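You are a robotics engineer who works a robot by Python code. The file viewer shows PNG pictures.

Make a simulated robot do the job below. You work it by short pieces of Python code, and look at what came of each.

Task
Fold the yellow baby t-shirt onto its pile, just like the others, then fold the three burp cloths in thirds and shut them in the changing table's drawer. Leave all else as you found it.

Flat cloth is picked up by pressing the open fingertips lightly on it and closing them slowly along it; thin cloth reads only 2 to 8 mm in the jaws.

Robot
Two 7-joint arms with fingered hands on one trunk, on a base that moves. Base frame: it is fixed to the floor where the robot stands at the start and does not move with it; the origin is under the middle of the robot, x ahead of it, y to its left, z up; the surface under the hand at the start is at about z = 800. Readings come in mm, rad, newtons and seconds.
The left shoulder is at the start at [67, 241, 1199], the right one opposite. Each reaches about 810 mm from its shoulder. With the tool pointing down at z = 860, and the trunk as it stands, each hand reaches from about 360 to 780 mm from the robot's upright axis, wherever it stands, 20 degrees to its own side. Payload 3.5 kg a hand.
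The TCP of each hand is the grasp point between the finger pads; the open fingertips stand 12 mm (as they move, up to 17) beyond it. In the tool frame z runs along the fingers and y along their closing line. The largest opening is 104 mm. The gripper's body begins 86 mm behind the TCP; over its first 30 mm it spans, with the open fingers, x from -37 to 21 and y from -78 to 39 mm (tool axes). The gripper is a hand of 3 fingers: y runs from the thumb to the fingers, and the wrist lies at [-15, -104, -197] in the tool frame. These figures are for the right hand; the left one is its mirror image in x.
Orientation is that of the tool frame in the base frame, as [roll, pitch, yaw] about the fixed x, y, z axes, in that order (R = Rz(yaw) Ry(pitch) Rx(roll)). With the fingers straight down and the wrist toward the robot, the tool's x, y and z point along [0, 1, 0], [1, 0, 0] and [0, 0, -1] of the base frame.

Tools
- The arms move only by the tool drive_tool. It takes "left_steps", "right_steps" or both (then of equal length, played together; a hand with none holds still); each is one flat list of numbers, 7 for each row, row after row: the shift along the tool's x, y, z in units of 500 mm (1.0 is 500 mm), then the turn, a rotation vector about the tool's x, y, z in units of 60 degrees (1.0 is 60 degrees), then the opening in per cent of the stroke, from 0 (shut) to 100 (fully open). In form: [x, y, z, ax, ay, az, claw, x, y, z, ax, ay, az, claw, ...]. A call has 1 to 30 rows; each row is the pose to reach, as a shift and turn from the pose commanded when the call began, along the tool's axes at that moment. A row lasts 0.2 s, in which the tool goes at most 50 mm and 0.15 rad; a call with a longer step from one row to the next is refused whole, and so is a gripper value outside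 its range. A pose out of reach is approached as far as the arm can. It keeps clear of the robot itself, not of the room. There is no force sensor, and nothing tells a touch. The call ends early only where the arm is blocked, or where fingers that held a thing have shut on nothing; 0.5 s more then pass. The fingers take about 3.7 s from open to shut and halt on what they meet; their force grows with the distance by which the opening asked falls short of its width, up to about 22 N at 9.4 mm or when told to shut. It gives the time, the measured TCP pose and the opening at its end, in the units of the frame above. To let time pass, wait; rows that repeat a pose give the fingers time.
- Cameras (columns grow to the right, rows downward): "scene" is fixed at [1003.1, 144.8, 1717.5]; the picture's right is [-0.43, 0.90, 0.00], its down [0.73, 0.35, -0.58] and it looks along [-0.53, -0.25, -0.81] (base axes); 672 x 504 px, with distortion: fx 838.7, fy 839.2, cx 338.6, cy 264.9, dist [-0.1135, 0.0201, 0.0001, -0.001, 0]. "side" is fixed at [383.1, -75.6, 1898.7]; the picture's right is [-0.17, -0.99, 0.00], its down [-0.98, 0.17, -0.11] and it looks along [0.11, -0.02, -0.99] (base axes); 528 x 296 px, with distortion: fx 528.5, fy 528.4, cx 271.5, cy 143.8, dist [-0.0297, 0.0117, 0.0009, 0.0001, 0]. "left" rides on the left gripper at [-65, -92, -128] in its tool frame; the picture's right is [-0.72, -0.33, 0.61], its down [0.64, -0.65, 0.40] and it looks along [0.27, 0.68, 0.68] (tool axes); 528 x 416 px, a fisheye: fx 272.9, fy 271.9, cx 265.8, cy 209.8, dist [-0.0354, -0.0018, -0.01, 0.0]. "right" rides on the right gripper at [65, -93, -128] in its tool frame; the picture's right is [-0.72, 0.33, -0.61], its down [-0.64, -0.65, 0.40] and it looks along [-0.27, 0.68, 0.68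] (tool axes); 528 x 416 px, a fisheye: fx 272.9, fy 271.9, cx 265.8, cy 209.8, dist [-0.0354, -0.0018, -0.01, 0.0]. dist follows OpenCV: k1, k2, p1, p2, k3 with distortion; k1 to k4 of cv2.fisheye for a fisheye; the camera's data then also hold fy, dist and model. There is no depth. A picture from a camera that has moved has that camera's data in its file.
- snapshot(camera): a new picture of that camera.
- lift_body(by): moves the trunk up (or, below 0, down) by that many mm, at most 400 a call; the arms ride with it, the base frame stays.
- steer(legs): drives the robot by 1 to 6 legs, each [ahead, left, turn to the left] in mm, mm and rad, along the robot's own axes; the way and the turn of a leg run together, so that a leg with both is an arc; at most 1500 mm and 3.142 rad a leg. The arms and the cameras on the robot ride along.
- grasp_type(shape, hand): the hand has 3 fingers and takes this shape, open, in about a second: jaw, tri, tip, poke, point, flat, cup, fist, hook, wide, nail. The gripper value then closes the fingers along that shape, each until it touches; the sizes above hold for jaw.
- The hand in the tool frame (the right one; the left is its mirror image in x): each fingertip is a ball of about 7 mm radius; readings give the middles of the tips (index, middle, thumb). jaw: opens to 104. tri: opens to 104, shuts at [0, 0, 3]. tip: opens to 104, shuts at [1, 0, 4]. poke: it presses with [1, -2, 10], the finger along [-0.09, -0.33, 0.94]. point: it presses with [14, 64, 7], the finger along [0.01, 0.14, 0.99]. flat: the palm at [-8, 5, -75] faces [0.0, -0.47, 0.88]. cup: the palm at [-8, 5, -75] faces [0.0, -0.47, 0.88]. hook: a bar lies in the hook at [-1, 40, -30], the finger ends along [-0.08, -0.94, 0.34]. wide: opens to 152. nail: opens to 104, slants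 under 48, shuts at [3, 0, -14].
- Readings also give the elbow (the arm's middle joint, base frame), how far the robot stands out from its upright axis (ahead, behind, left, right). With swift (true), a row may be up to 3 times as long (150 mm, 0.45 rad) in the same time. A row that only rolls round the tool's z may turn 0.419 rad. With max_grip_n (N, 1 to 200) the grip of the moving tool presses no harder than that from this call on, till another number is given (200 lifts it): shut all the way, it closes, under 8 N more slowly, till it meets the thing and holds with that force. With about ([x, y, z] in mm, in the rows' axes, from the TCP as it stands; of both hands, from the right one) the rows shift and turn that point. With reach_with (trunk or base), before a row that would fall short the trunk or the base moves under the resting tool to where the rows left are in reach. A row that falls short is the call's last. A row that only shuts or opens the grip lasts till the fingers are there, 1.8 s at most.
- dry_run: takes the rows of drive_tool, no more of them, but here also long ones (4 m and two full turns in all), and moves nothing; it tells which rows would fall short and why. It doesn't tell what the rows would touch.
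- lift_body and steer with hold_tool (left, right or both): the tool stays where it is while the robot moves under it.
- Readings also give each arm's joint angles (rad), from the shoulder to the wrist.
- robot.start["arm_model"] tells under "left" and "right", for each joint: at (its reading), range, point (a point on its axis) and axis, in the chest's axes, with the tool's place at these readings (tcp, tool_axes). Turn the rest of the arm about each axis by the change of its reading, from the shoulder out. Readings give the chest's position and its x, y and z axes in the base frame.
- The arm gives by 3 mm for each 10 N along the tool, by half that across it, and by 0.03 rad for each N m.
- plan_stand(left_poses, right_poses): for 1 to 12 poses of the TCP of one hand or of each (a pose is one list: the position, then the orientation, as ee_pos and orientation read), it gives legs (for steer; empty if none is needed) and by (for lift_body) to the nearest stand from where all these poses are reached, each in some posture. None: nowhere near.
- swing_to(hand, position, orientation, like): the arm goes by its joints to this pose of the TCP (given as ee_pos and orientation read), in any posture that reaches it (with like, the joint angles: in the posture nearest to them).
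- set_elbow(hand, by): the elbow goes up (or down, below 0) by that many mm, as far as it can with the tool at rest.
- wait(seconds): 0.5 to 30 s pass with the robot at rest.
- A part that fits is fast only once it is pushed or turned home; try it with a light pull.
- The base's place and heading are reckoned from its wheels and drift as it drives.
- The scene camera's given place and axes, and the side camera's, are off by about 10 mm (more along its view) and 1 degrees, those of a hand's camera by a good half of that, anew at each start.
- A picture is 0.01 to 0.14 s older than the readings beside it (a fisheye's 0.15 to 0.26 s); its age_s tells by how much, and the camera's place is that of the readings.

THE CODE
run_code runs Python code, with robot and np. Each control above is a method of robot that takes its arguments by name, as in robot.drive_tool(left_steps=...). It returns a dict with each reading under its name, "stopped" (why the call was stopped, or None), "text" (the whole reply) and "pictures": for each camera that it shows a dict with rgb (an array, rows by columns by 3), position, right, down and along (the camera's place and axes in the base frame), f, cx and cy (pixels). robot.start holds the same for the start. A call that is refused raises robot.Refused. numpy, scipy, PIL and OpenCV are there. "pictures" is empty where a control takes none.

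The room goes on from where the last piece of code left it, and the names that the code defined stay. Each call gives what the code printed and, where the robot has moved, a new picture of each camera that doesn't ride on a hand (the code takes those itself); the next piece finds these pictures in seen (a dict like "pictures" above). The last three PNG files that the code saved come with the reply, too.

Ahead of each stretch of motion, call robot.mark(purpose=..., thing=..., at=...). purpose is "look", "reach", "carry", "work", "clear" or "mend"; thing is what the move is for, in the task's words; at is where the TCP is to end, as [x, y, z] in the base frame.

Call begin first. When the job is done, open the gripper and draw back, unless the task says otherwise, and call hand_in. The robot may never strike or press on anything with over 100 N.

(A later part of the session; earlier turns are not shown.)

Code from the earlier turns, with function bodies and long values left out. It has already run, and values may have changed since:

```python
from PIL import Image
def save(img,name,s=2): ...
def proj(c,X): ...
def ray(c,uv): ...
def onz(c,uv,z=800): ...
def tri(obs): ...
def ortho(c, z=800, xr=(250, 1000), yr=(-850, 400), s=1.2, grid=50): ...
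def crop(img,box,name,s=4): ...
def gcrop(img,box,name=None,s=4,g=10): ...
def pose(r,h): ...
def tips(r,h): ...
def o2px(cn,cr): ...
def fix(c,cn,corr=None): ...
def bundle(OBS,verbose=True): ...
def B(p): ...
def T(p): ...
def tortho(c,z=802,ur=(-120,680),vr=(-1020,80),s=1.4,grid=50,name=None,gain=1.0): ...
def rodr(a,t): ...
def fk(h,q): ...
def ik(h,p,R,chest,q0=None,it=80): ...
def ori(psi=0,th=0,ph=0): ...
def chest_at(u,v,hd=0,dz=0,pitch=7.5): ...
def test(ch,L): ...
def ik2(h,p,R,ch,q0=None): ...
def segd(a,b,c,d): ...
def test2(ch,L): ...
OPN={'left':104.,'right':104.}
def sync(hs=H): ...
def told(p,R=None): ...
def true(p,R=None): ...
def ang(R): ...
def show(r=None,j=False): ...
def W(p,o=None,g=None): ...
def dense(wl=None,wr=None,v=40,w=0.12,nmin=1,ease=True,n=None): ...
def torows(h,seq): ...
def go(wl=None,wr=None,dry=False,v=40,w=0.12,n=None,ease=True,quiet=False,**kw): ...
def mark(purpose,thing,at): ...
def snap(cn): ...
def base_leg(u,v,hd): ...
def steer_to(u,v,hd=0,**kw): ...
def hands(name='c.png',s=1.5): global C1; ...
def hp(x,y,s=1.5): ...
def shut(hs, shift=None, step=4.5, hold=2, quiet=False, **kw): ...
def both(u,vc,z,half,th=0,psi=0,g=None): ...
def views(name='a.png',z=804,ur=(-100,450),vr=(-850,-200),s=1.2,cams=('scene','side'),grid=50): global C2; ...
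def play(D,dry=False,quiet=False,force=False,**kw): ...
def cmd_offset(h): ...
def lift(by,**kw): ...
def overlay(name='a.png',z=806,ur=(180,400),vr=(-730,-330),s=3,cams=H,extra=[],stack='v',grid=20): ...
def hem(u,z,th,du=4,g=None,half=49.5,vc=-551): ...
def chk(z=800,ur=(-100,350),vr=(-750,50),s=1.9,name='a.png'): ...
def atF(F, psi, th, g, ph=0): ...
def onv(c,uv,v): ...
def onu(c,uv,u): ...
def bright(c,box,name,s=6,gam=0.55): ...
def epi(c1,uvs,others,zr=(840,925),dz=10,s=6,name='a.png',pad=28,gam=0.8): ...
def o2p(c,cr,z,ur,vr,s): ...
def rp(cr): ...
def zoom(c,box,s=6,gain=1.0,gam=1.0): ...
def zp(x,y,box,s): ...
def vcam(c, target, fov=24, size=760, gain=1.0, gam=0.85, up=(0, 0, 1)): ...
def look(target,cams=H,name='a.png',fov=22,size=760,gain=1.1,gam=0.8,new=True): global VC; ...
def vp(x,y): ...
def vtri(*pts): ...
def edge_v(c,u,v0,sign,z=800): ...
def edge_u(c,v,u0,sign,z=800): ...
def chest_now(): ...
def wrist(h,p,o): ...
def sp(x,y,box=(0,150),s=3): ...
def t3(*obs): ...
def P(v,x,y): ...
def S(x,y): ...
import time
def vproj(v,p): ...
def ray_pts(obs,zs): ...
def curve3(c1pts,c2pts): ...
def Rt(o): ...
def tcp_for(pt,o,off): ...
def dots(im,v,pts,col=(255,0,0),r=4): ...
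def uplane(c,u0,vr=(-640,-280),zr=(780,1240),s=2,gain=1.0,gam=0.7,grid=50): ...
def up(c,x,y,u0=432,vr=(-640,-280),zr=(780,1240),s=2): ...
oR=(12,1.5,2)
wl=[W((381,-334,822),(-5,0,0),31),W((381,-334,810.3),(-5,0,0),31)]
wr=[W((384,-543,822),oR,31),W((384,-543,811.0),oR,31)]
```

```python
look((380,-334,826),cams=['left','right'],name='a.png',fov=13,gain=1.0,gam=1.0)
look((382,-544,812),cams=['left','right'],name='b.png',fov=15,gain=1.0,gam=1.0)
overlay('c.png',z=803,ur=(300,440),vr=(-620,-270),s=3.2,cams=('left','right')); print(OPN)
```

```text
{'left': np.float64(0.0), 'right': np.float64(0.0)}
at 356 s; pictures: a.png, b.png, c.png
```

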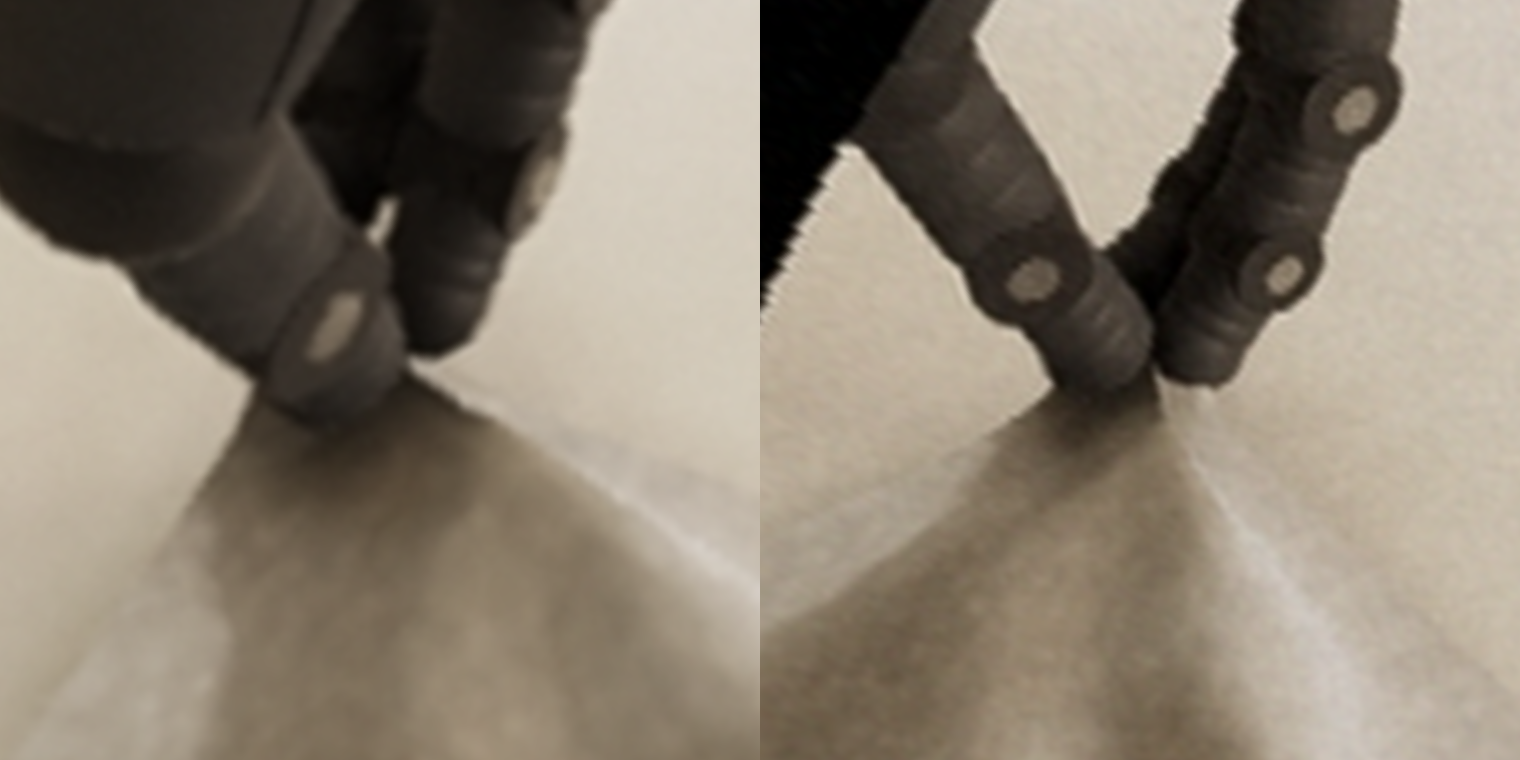

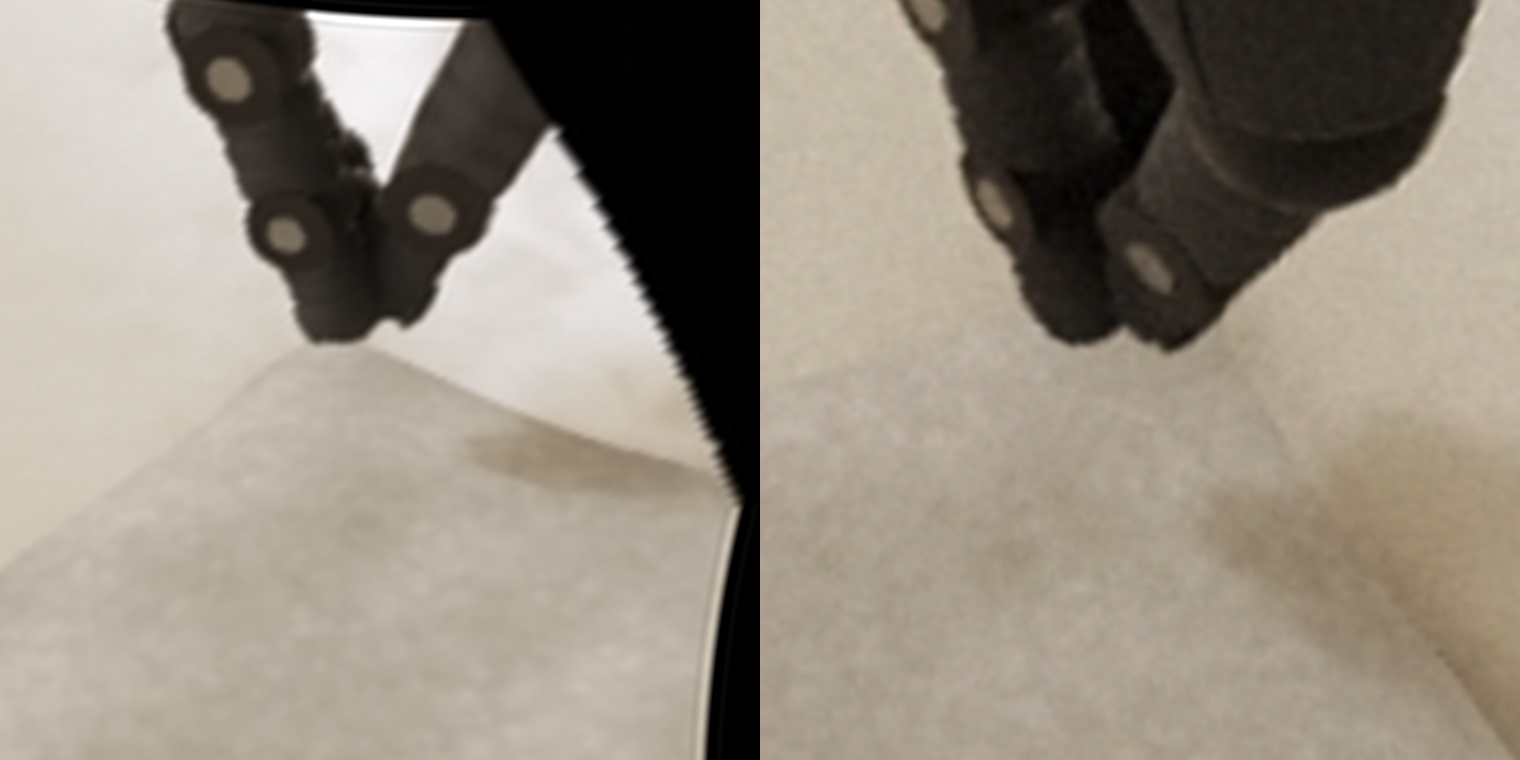

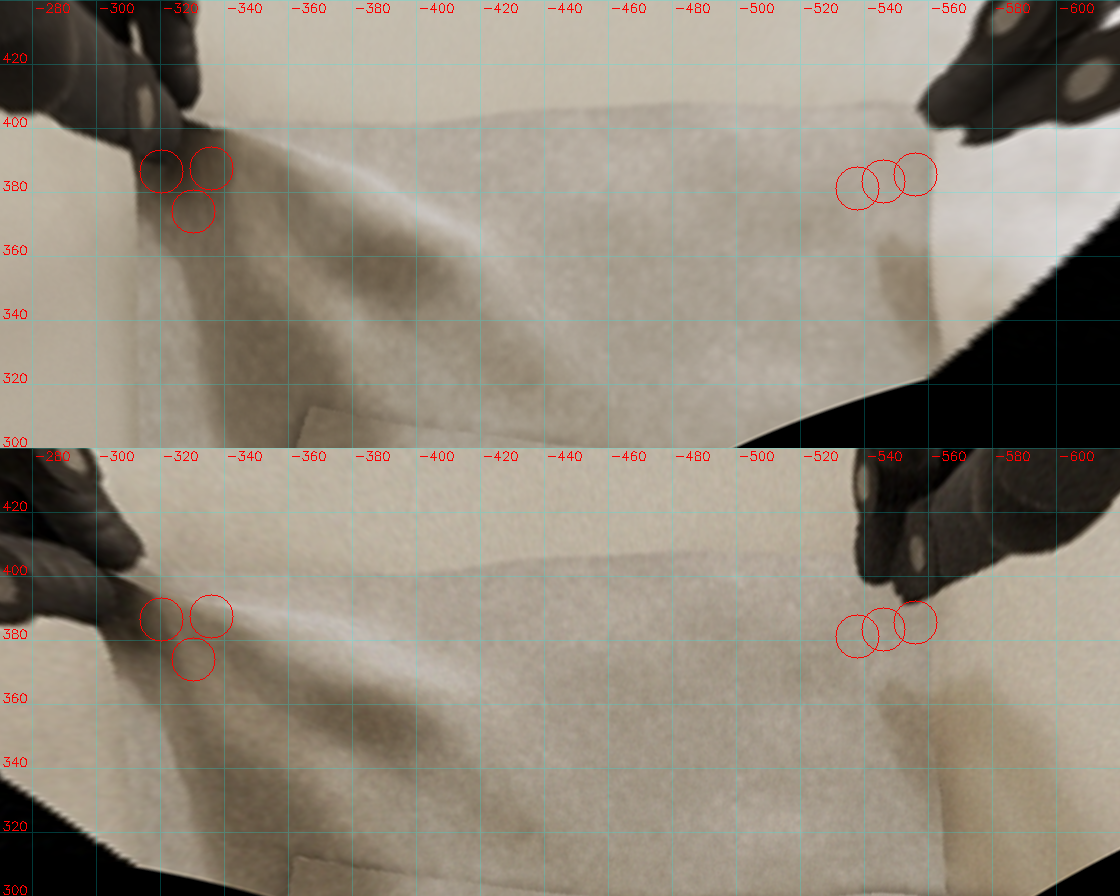

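```python
oR=(14,0,0)
wr=[W((380,-543,828),oR,20),W((379,-542,820),oR,32),W((379,-542,811),oR,32)]
if go(None,wr,dry=True):
    go(None,wr,v=[14,12,7])
    shut(['right'],step=3.5)
    look((382,-544,812),cams=['left','right'],name='b.png',fov=15,gain=1.0,gam=1.0)
```

```text
7 rows: every row is in reach
t 357.6 stopped None base [98.6, -270.1, 0.129] chest [153.2, -261.6, 1191.4]
  left [ 377.3 -330.5  834.5] [-5.6  2.2  0. ] open 6.4 err [-0.3  0.2  0.3] tipz [831.4 832.6 834.3] elb [  22. -181. 1075.]
  right [ 378.8 -541.8  812.5] [14.   0.1 -0. ] open 32.9 err [-0.2  0.2  1.5] tipz [808.3 809.3 809.3] elb [  32. -681. 1091.]
t 360.1 stopped None base [98.6, -270.1, 0.129] chest [153.5, -261.7, 1191.3]
  left [ 377.5 -330.6  834.2] [-5.6  2.2  0. ] open 6.4 err [-0.1  0.1  0. ] tipz [831.1 832.3 834. ] elb [  22. -181. 1075.]
  right [ 378.9 -541.8  811.8] [14.   0.2  0. ] open 5.5 err [-0.1  0.2  0.8] tipz [809.2 810.6 810.7] elb [  32. -681. 1091.]
at 360 s; pictures: scene, side, b.png
```

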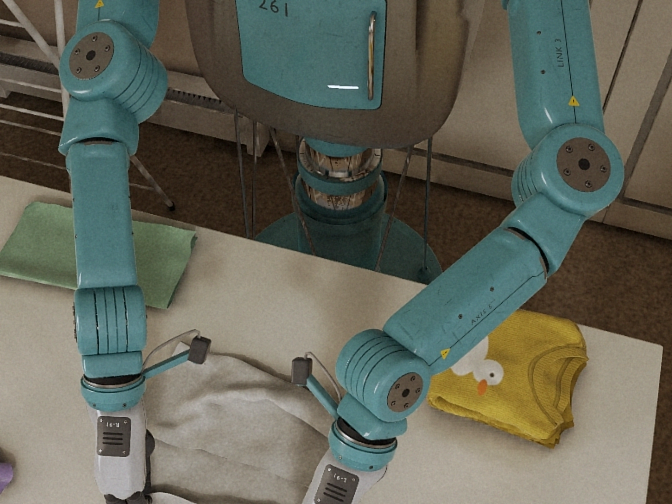

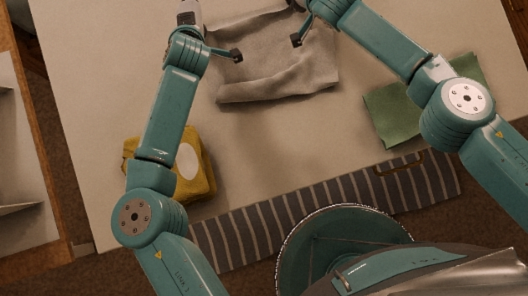

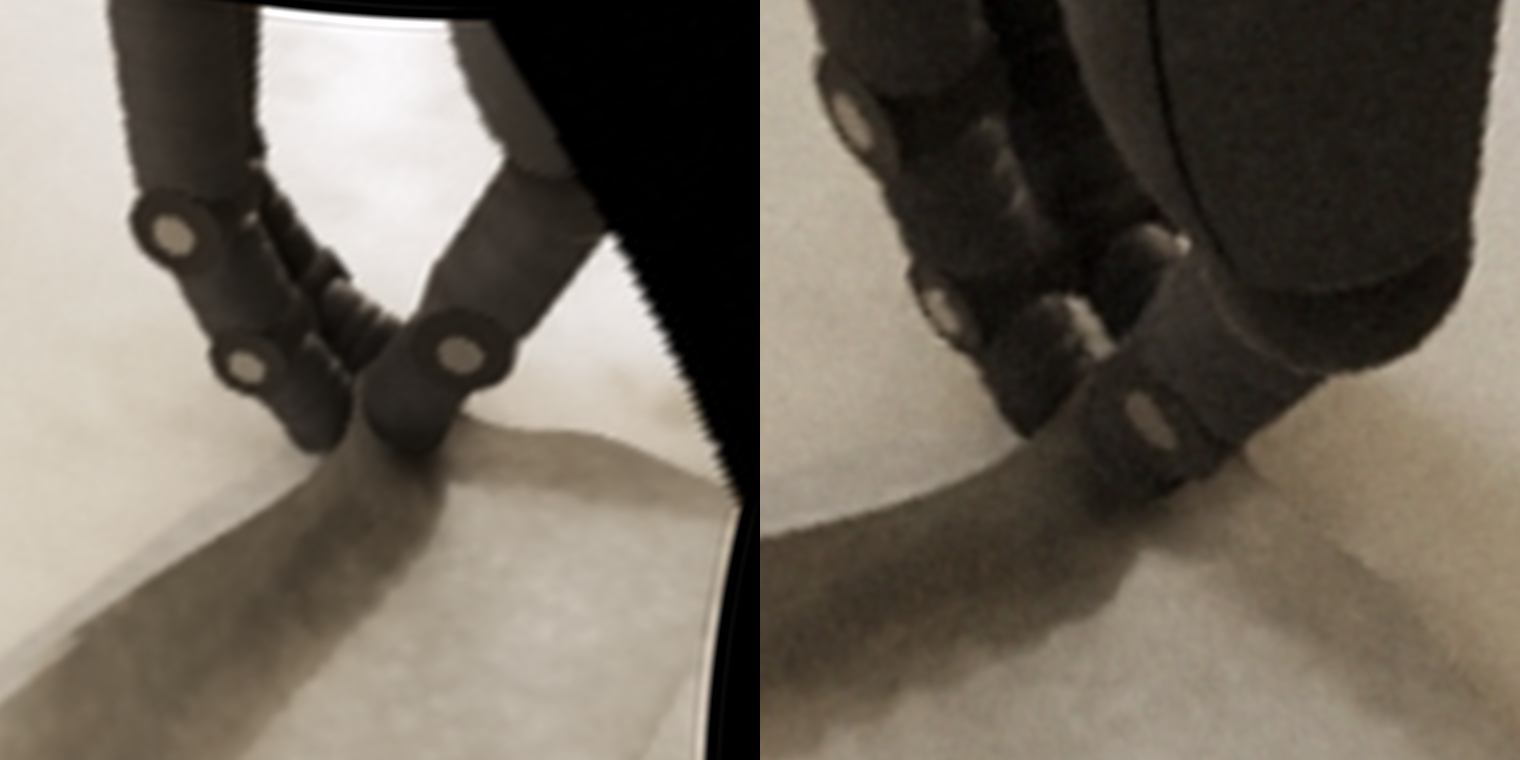

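```python
wl=[W((372,-336,860),(-7,4,0),0),W((360,-340,980),(-9,10,0),0),W((375,-345,1110),(-10,18,0),0),W((402,-345,1178),(-10,24,0),0)]
wr=[W((374,-544,852),(11,4,0),0),W((360,-548,972),(10,10,0),0),W((375,-554,1103),(10,18,0),0),W((402,-554,1172),(10,24,0),0)]
if go(wl,wr,dry=True):
    go(wl,wr,v=[14,30,30,14])
    cl=snap('left'); cr=snap('right')
    Image.fromarray(np.hstack([uplane(cl,408),uplane(cr,408)])).save('a.png'); hands()
```

```text
11 rows: every row is in reach
t 364.5 stopped None base [98.6, -270.1, 0.129] chest [153.8, -261.6, 1191.1]
  left [ 401.6 -344.1 1178.4] [-10.   23.9  -0. ] open 6.4 err [-0.4  0.9  0.4] tipz [1179.3 1179.5 1176.9] elb [  29. -144. 1200.]
  right [ 401.9 -554.2 1172. ] [10.1 24.2 -0.1] open 3.5 err [-0.1 -0.2  0. ] tipz [1173.1 1172.5 1169.5] elb [  57. -802. 1226.]
at 365 s; pictures: scene, side, a.png, c.png
```

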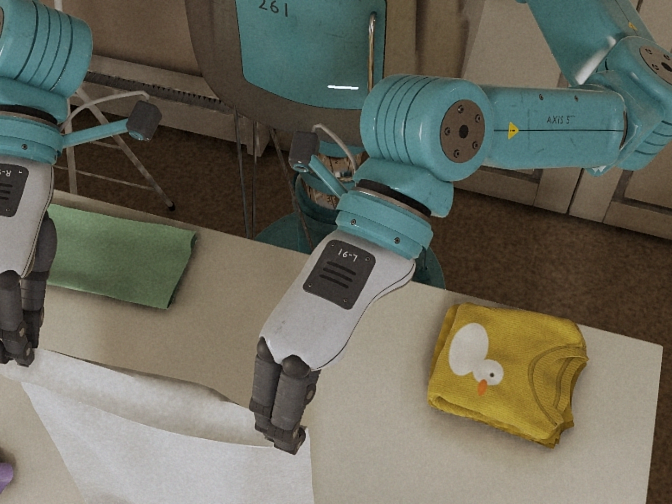

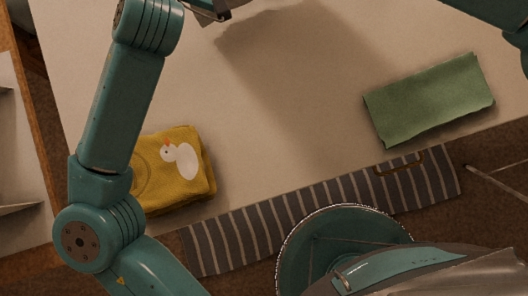

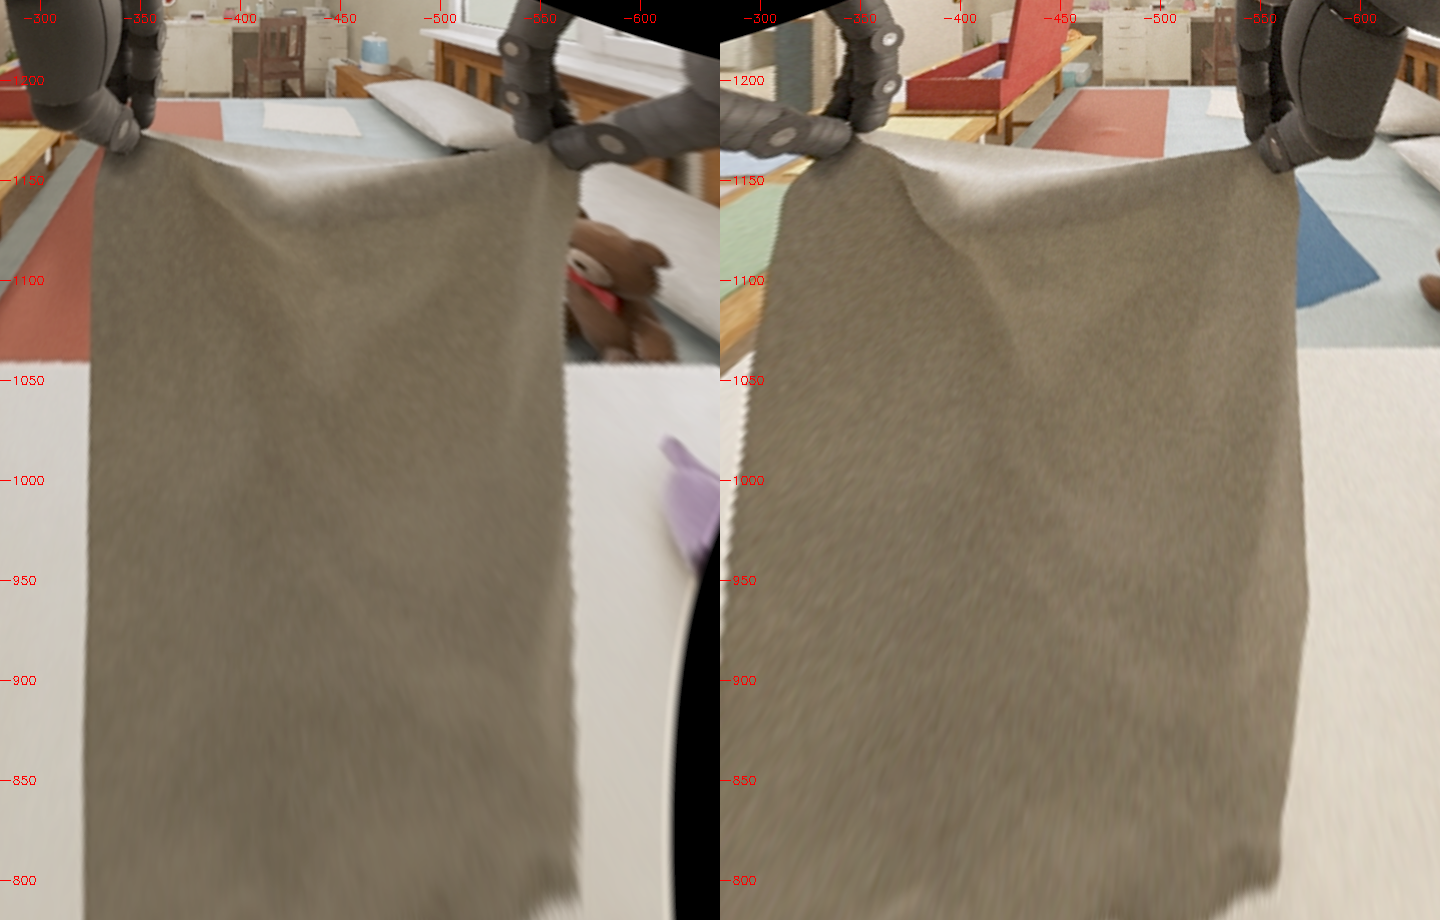

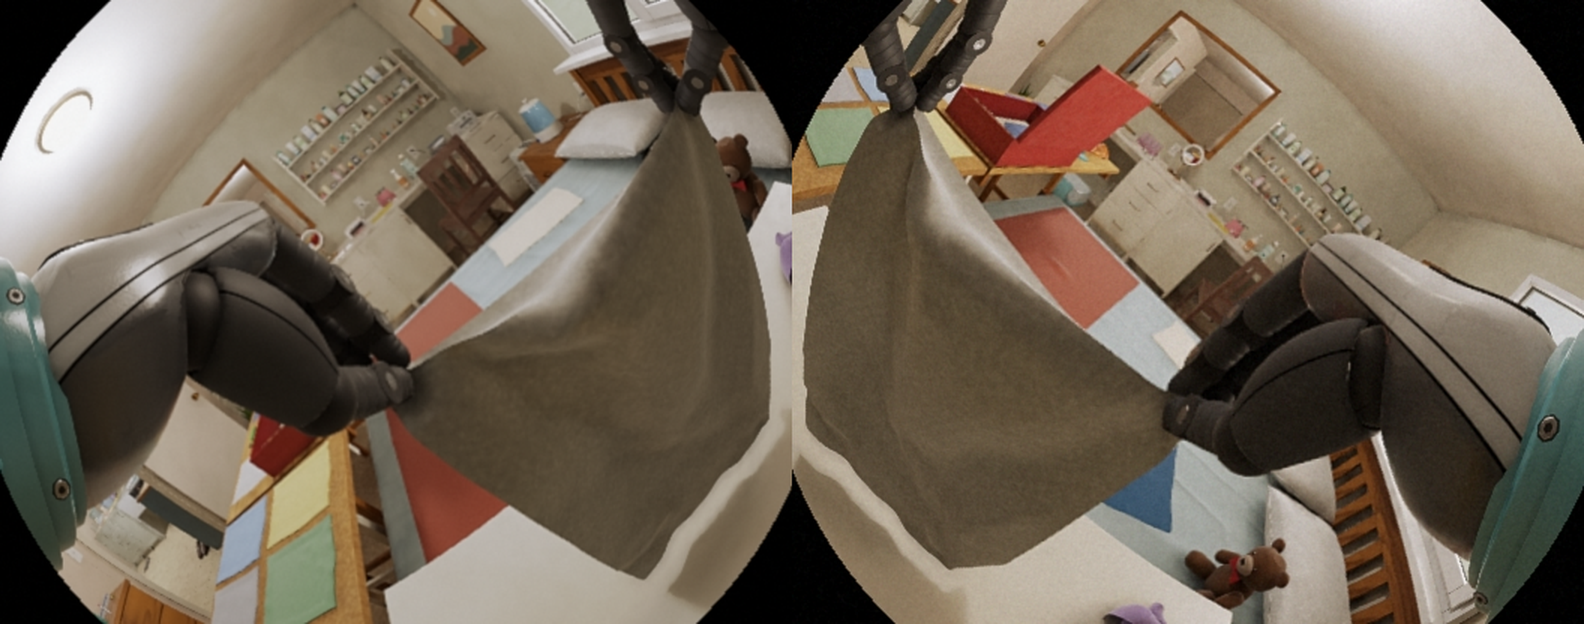

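```python
time.sleep(2.0)
cl=snap('left'); cr=snap('right')
Image.fromarray(np.hstack([uplane(cl,408,zr=(720,1000)),uplane(cr,408,zr=(720,1000))])).save('a.png')
```

```text
at 366 s; pictures: a.png
```

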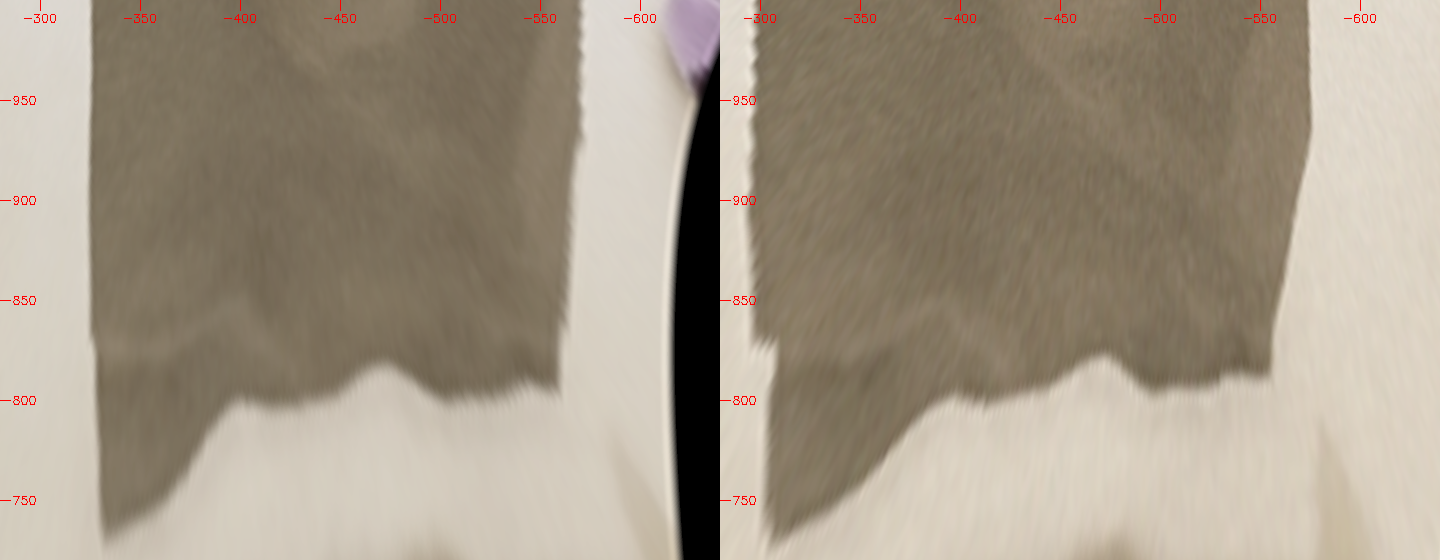

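```python
path=[(362,1157,22),(322,1136,20),(266,1089,15),(186,1009,6),(112,932,-6),(72,872,-12)]
wl=[W((u,-345,z),(-11,t,0),0) for u,z,t in path]; wr=[W((u,-554,z-6),(10,t,0),0) for u,z,t in path]
if go(wl,wr,dry=True):
    mark('work','grey burp cloth: lay it flat',wr[-1][0])
    go(wl,wr,v=[18,22,28,30,28,22])
    views('a.png',z=803,ur=(0,440),vr=(-660,-260),s=1.9,cams=('scene','side')); hands()
```

```text
13 rows: every row is in reach
t 370.6 stopped None base [98.6, -270.1, 0.129] chest [153.9, -261.7, 1191.2]
  left [  71.9 -345.2  871.7] [-10.9 -11.8   0.1] open 6.4 err [-0.1 -0.2 -0.3] tipz [866.2 868.  872.3] elb [ -72.  -52. 1089.]
  right [  71.4 -553.7  865.4] [  9.9 -12.2   0.2] open 3.5 err [-0.6  0.3 -0.6] tipz [859.9 862.7 865.8] elb [  25. -859. 1081.]
at 371 s; pictures: scene, side, a.png, c.png
```

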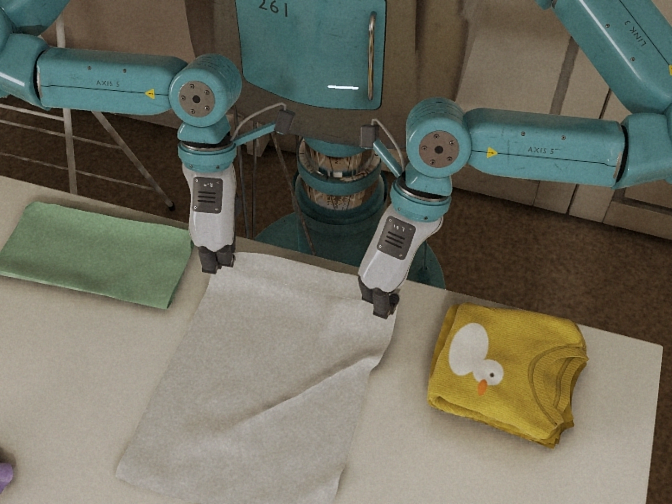

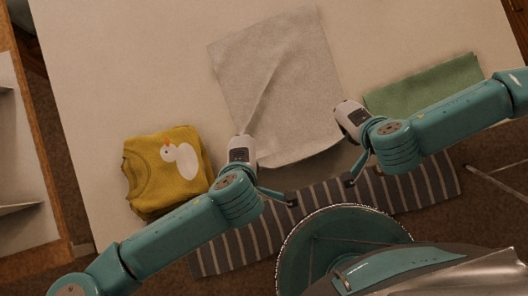

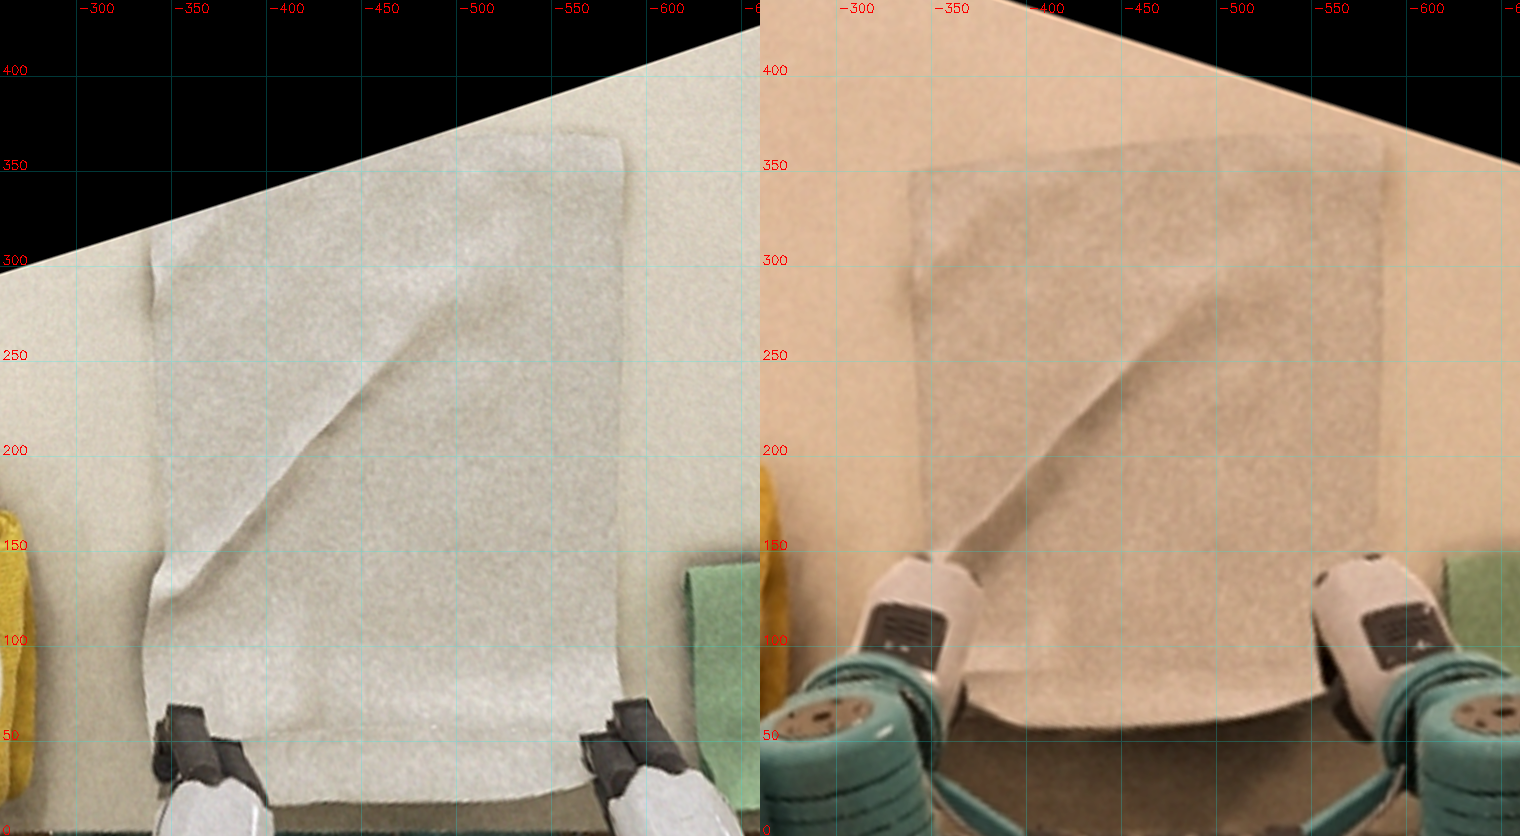

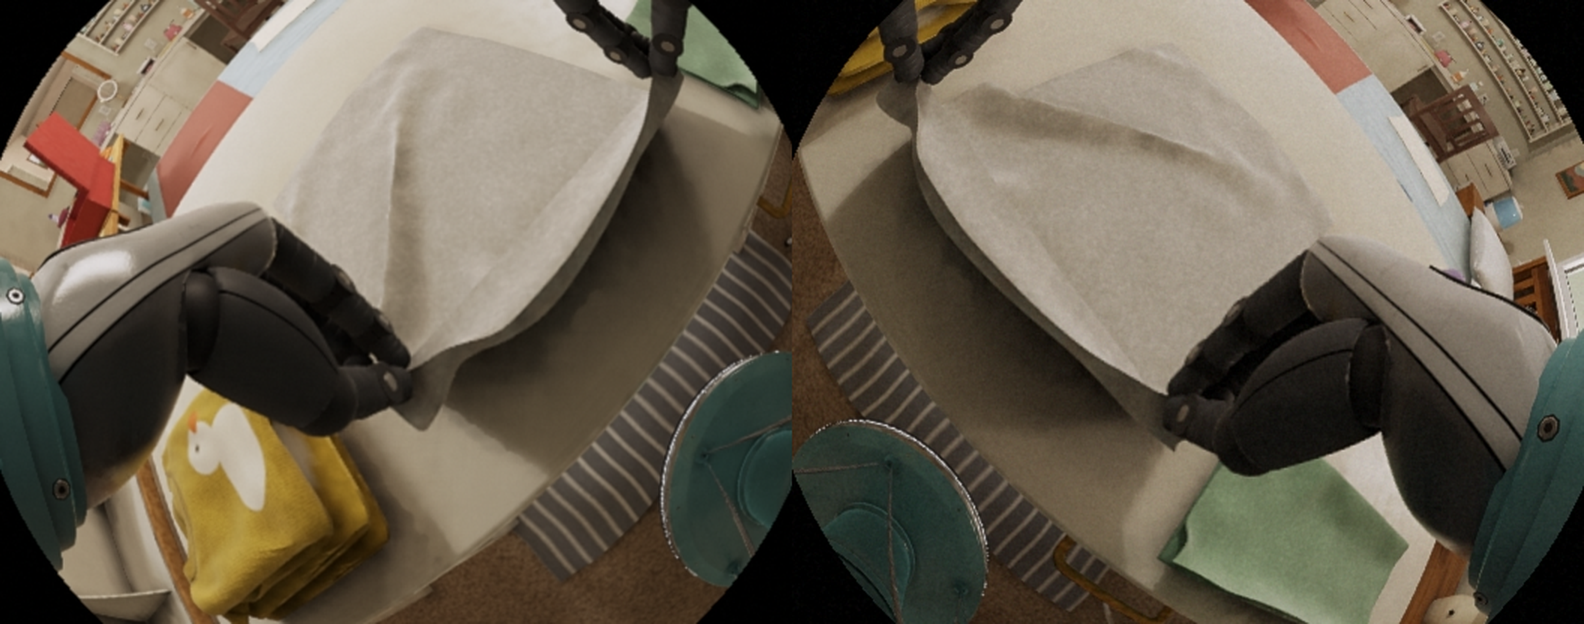

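```python
wl=[W((72,-360,868),(-11,-12,0),0)]; wr=[W((50,-569,868),(10,-12,0),0)]
if go(wl,wr,dry=True):
    go(wl,wr,v=10)
    views('a.png',z=803,ur=(0,440),vr=(-660,-260),s=1.9,cams=('scene','side')); hands()
```

```text
2 rows: every row is in reach
t 371.8 stopped None base [98.6, -270.1, 0.129] chest [153.8, -261.8, 1191.2]
  left [  72.1 -360.4  867.8] [-10.8 -11.8   0.1] open 6.4 err [ 0.1 -0.4 -0.2] tipz [862.3 864.1 868.4] elb [ -61.  -65. 1080.]
  right [  49.8 -568.9  867.8] [  9.9 -12.1   0.2] open 3.5 err [-0.2  0.1 -0.2] tipz [862.3 865.1 868.2] elb [  19. -874. 1078.]
at 372 s; pictures: scene, side, a.png, c.png
```

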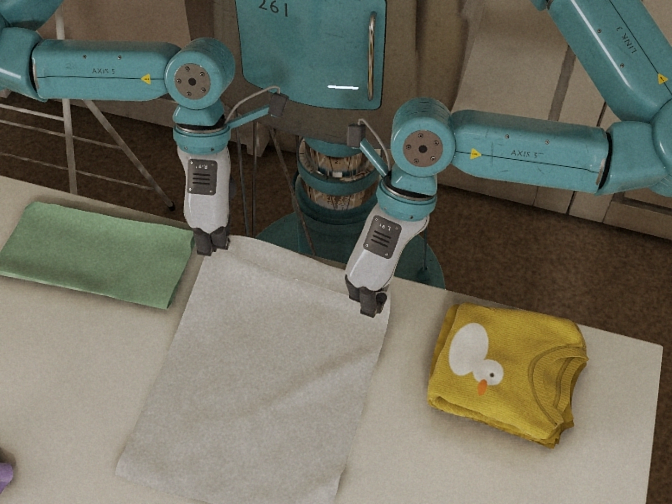

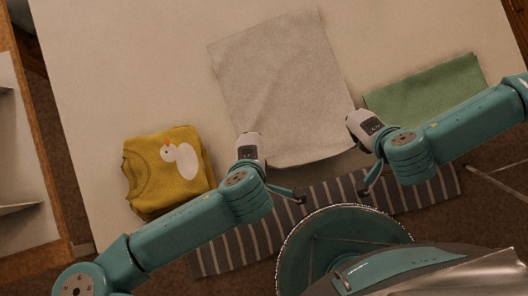

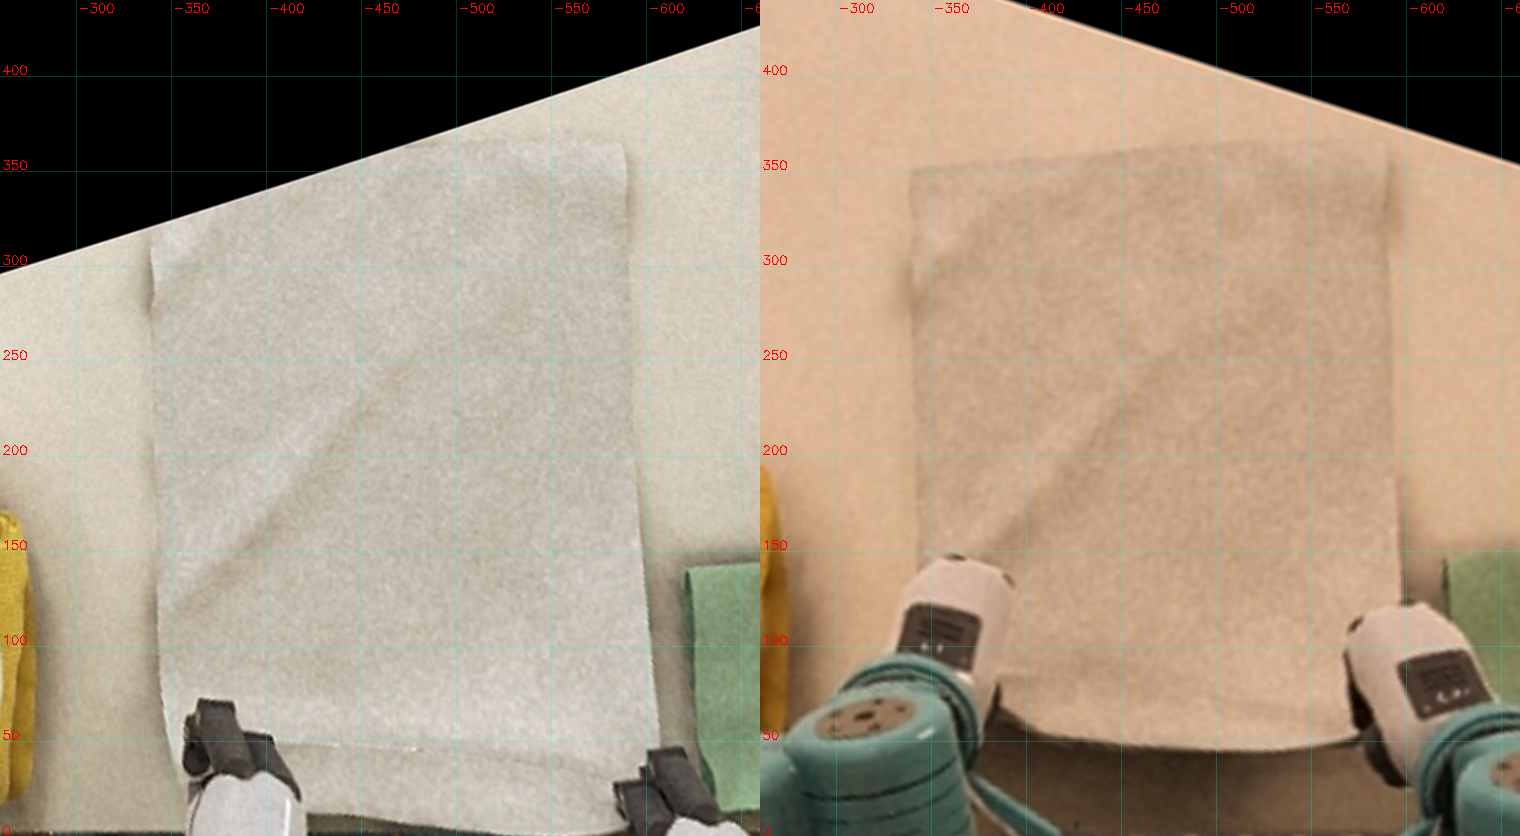

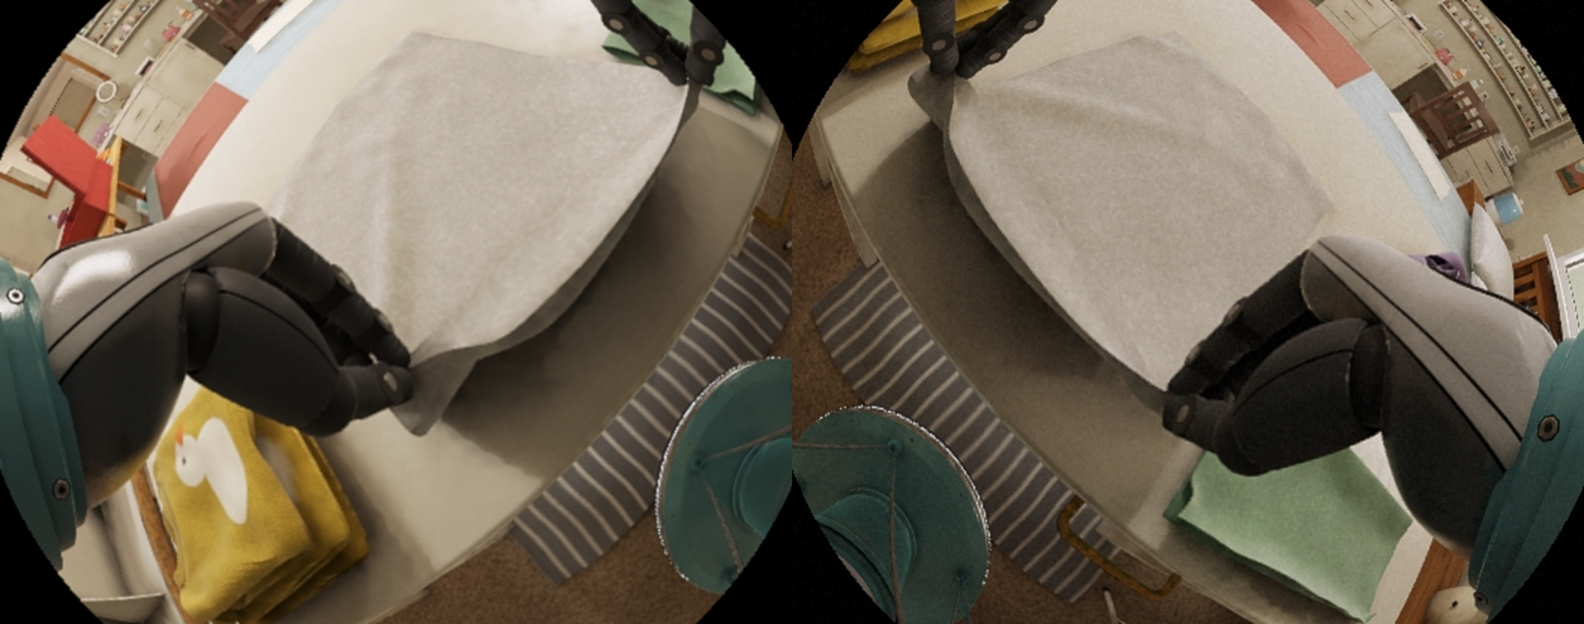

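```python
wl=[W((115,-360,866),(-10,-14,0),0),W((160,-359,848),(-8,-17,0),0),W((186,-358,823),(-6,-18,0),0)]
wr=[W((106,-569,864),(9,-14,0),0),W((156,-569,846),(8,-17,0),0),W((184,-568,823),(6,-18,0),0)]
if go(wl,wr,dry=True):
    mark('work','grey burp cloth: fold the near third',wr[-1][0])
    go(wl,wr,v=[22,22,14])
    views('a.png',z=808,ur=(40,400),vr=(-660,-280),s=2,cams=('scene','side')); hands()
```

```text
5 rows: every row is in reach
t 374.2 stopped None base [98.6, -270.1, 0.129] chest [153.5, -261.6, 1191.5]
  left [ 186.  -358.   823.2] [ -6.  -17.7  -0.2] open 6.4 err [-0.  -0.   0.2] tipz [816.8 818.7 824.2] elb [ -18. -115. 1070.]
  right [ 184.3 -567.2  824.1] [  6.1 -17.8  -0.1] open 3.5 err [0.3 0.8 1.1] tipz [817.9 821.  824.8] elb [  31. -838. 1079.]
at 374 s; pictures: scene, side, a.png, c.png
```

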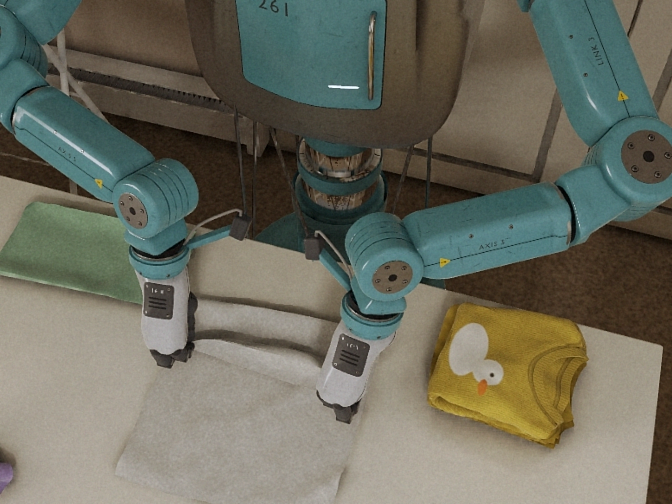

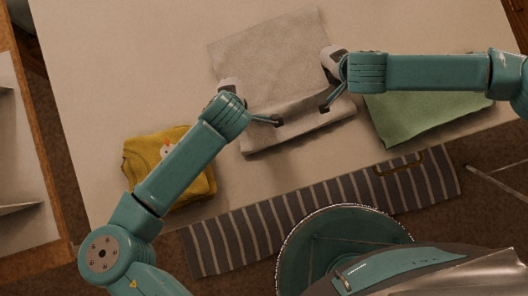

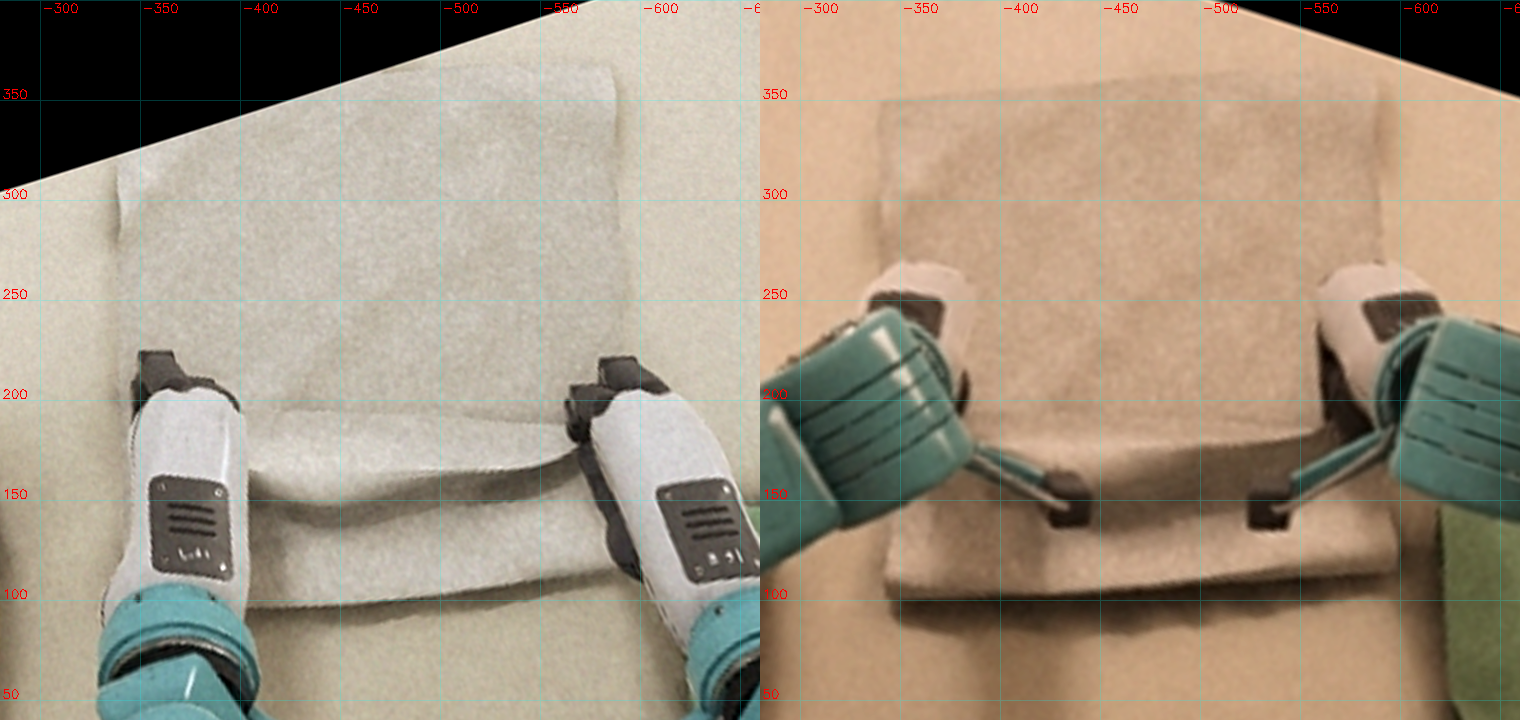

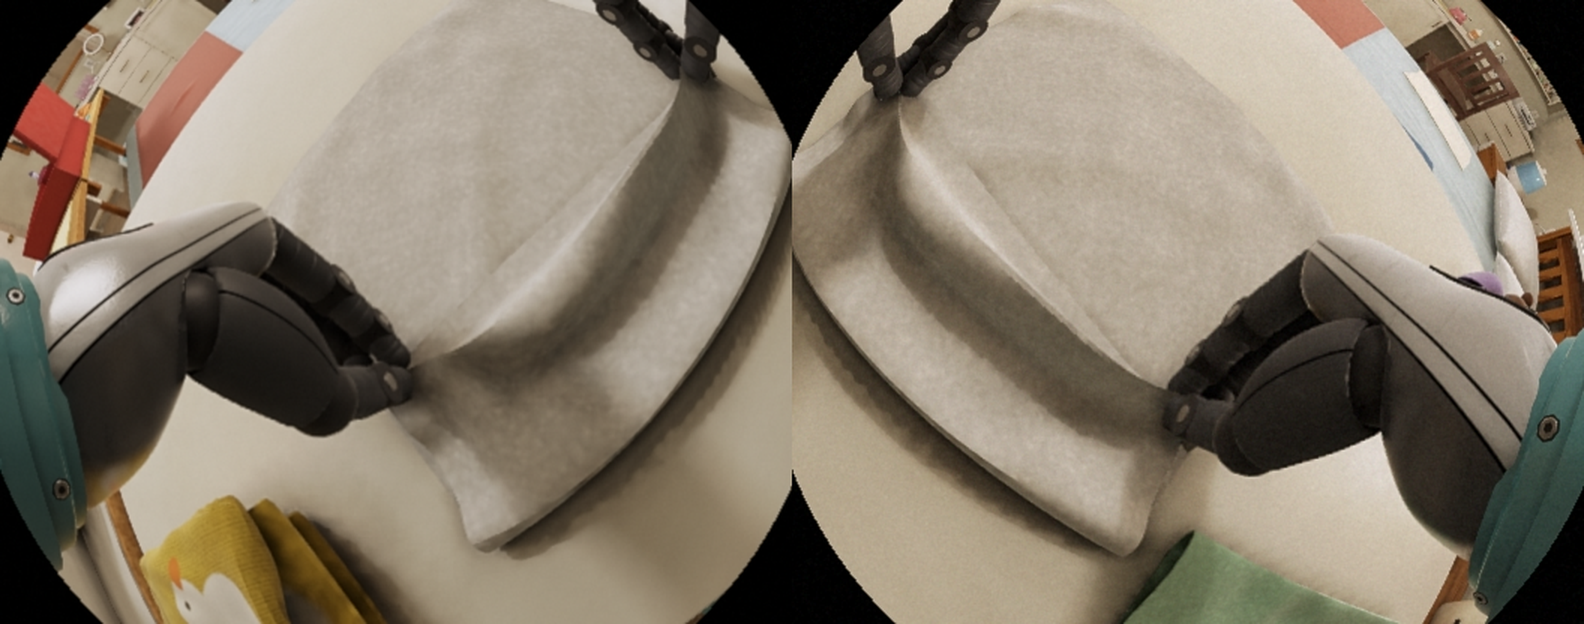

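```python
wl=[W((195,-358,822),(-6,-18,0),0),W((197,-358,822),(-5,-16,0),20),W((202,-358,822.5),(-4,-12,0),42)]
wr=[W((188,-568,822),(6,-18,0),0),W((192,-568,822),(5,-16,0),20),W((200,-568,822),(4,-12,0),42)]
go(wl,wr,v=8)
views('a.png',z=808,ur=(40,400),vr=(-660,-280),s=2,cams=('scene','side')); hands()
```

```text
t 377.2 stopped None base [98.6, -270.1, 0.129] chest [153.8, -261.6, 1191.1]
  left [ 201.5 -358.2  822.7] [ -3.9 -11.9  -0.1] open 42.3 err [-0.5 -0.2  0.2] tipz [812.9 812.8 825.8] elb [ -22. -113. 1066.]
  right [ 199.9 -568.3  821.8] [  3.8 -12.3   0.1] open 40.5 err [-0.1 -0.3 -0.2] tipz [811.6 812.5 824.8] elb [  31. -841. 1078.]
at 377 s; pictures: scene, side, a.png, c.png
```

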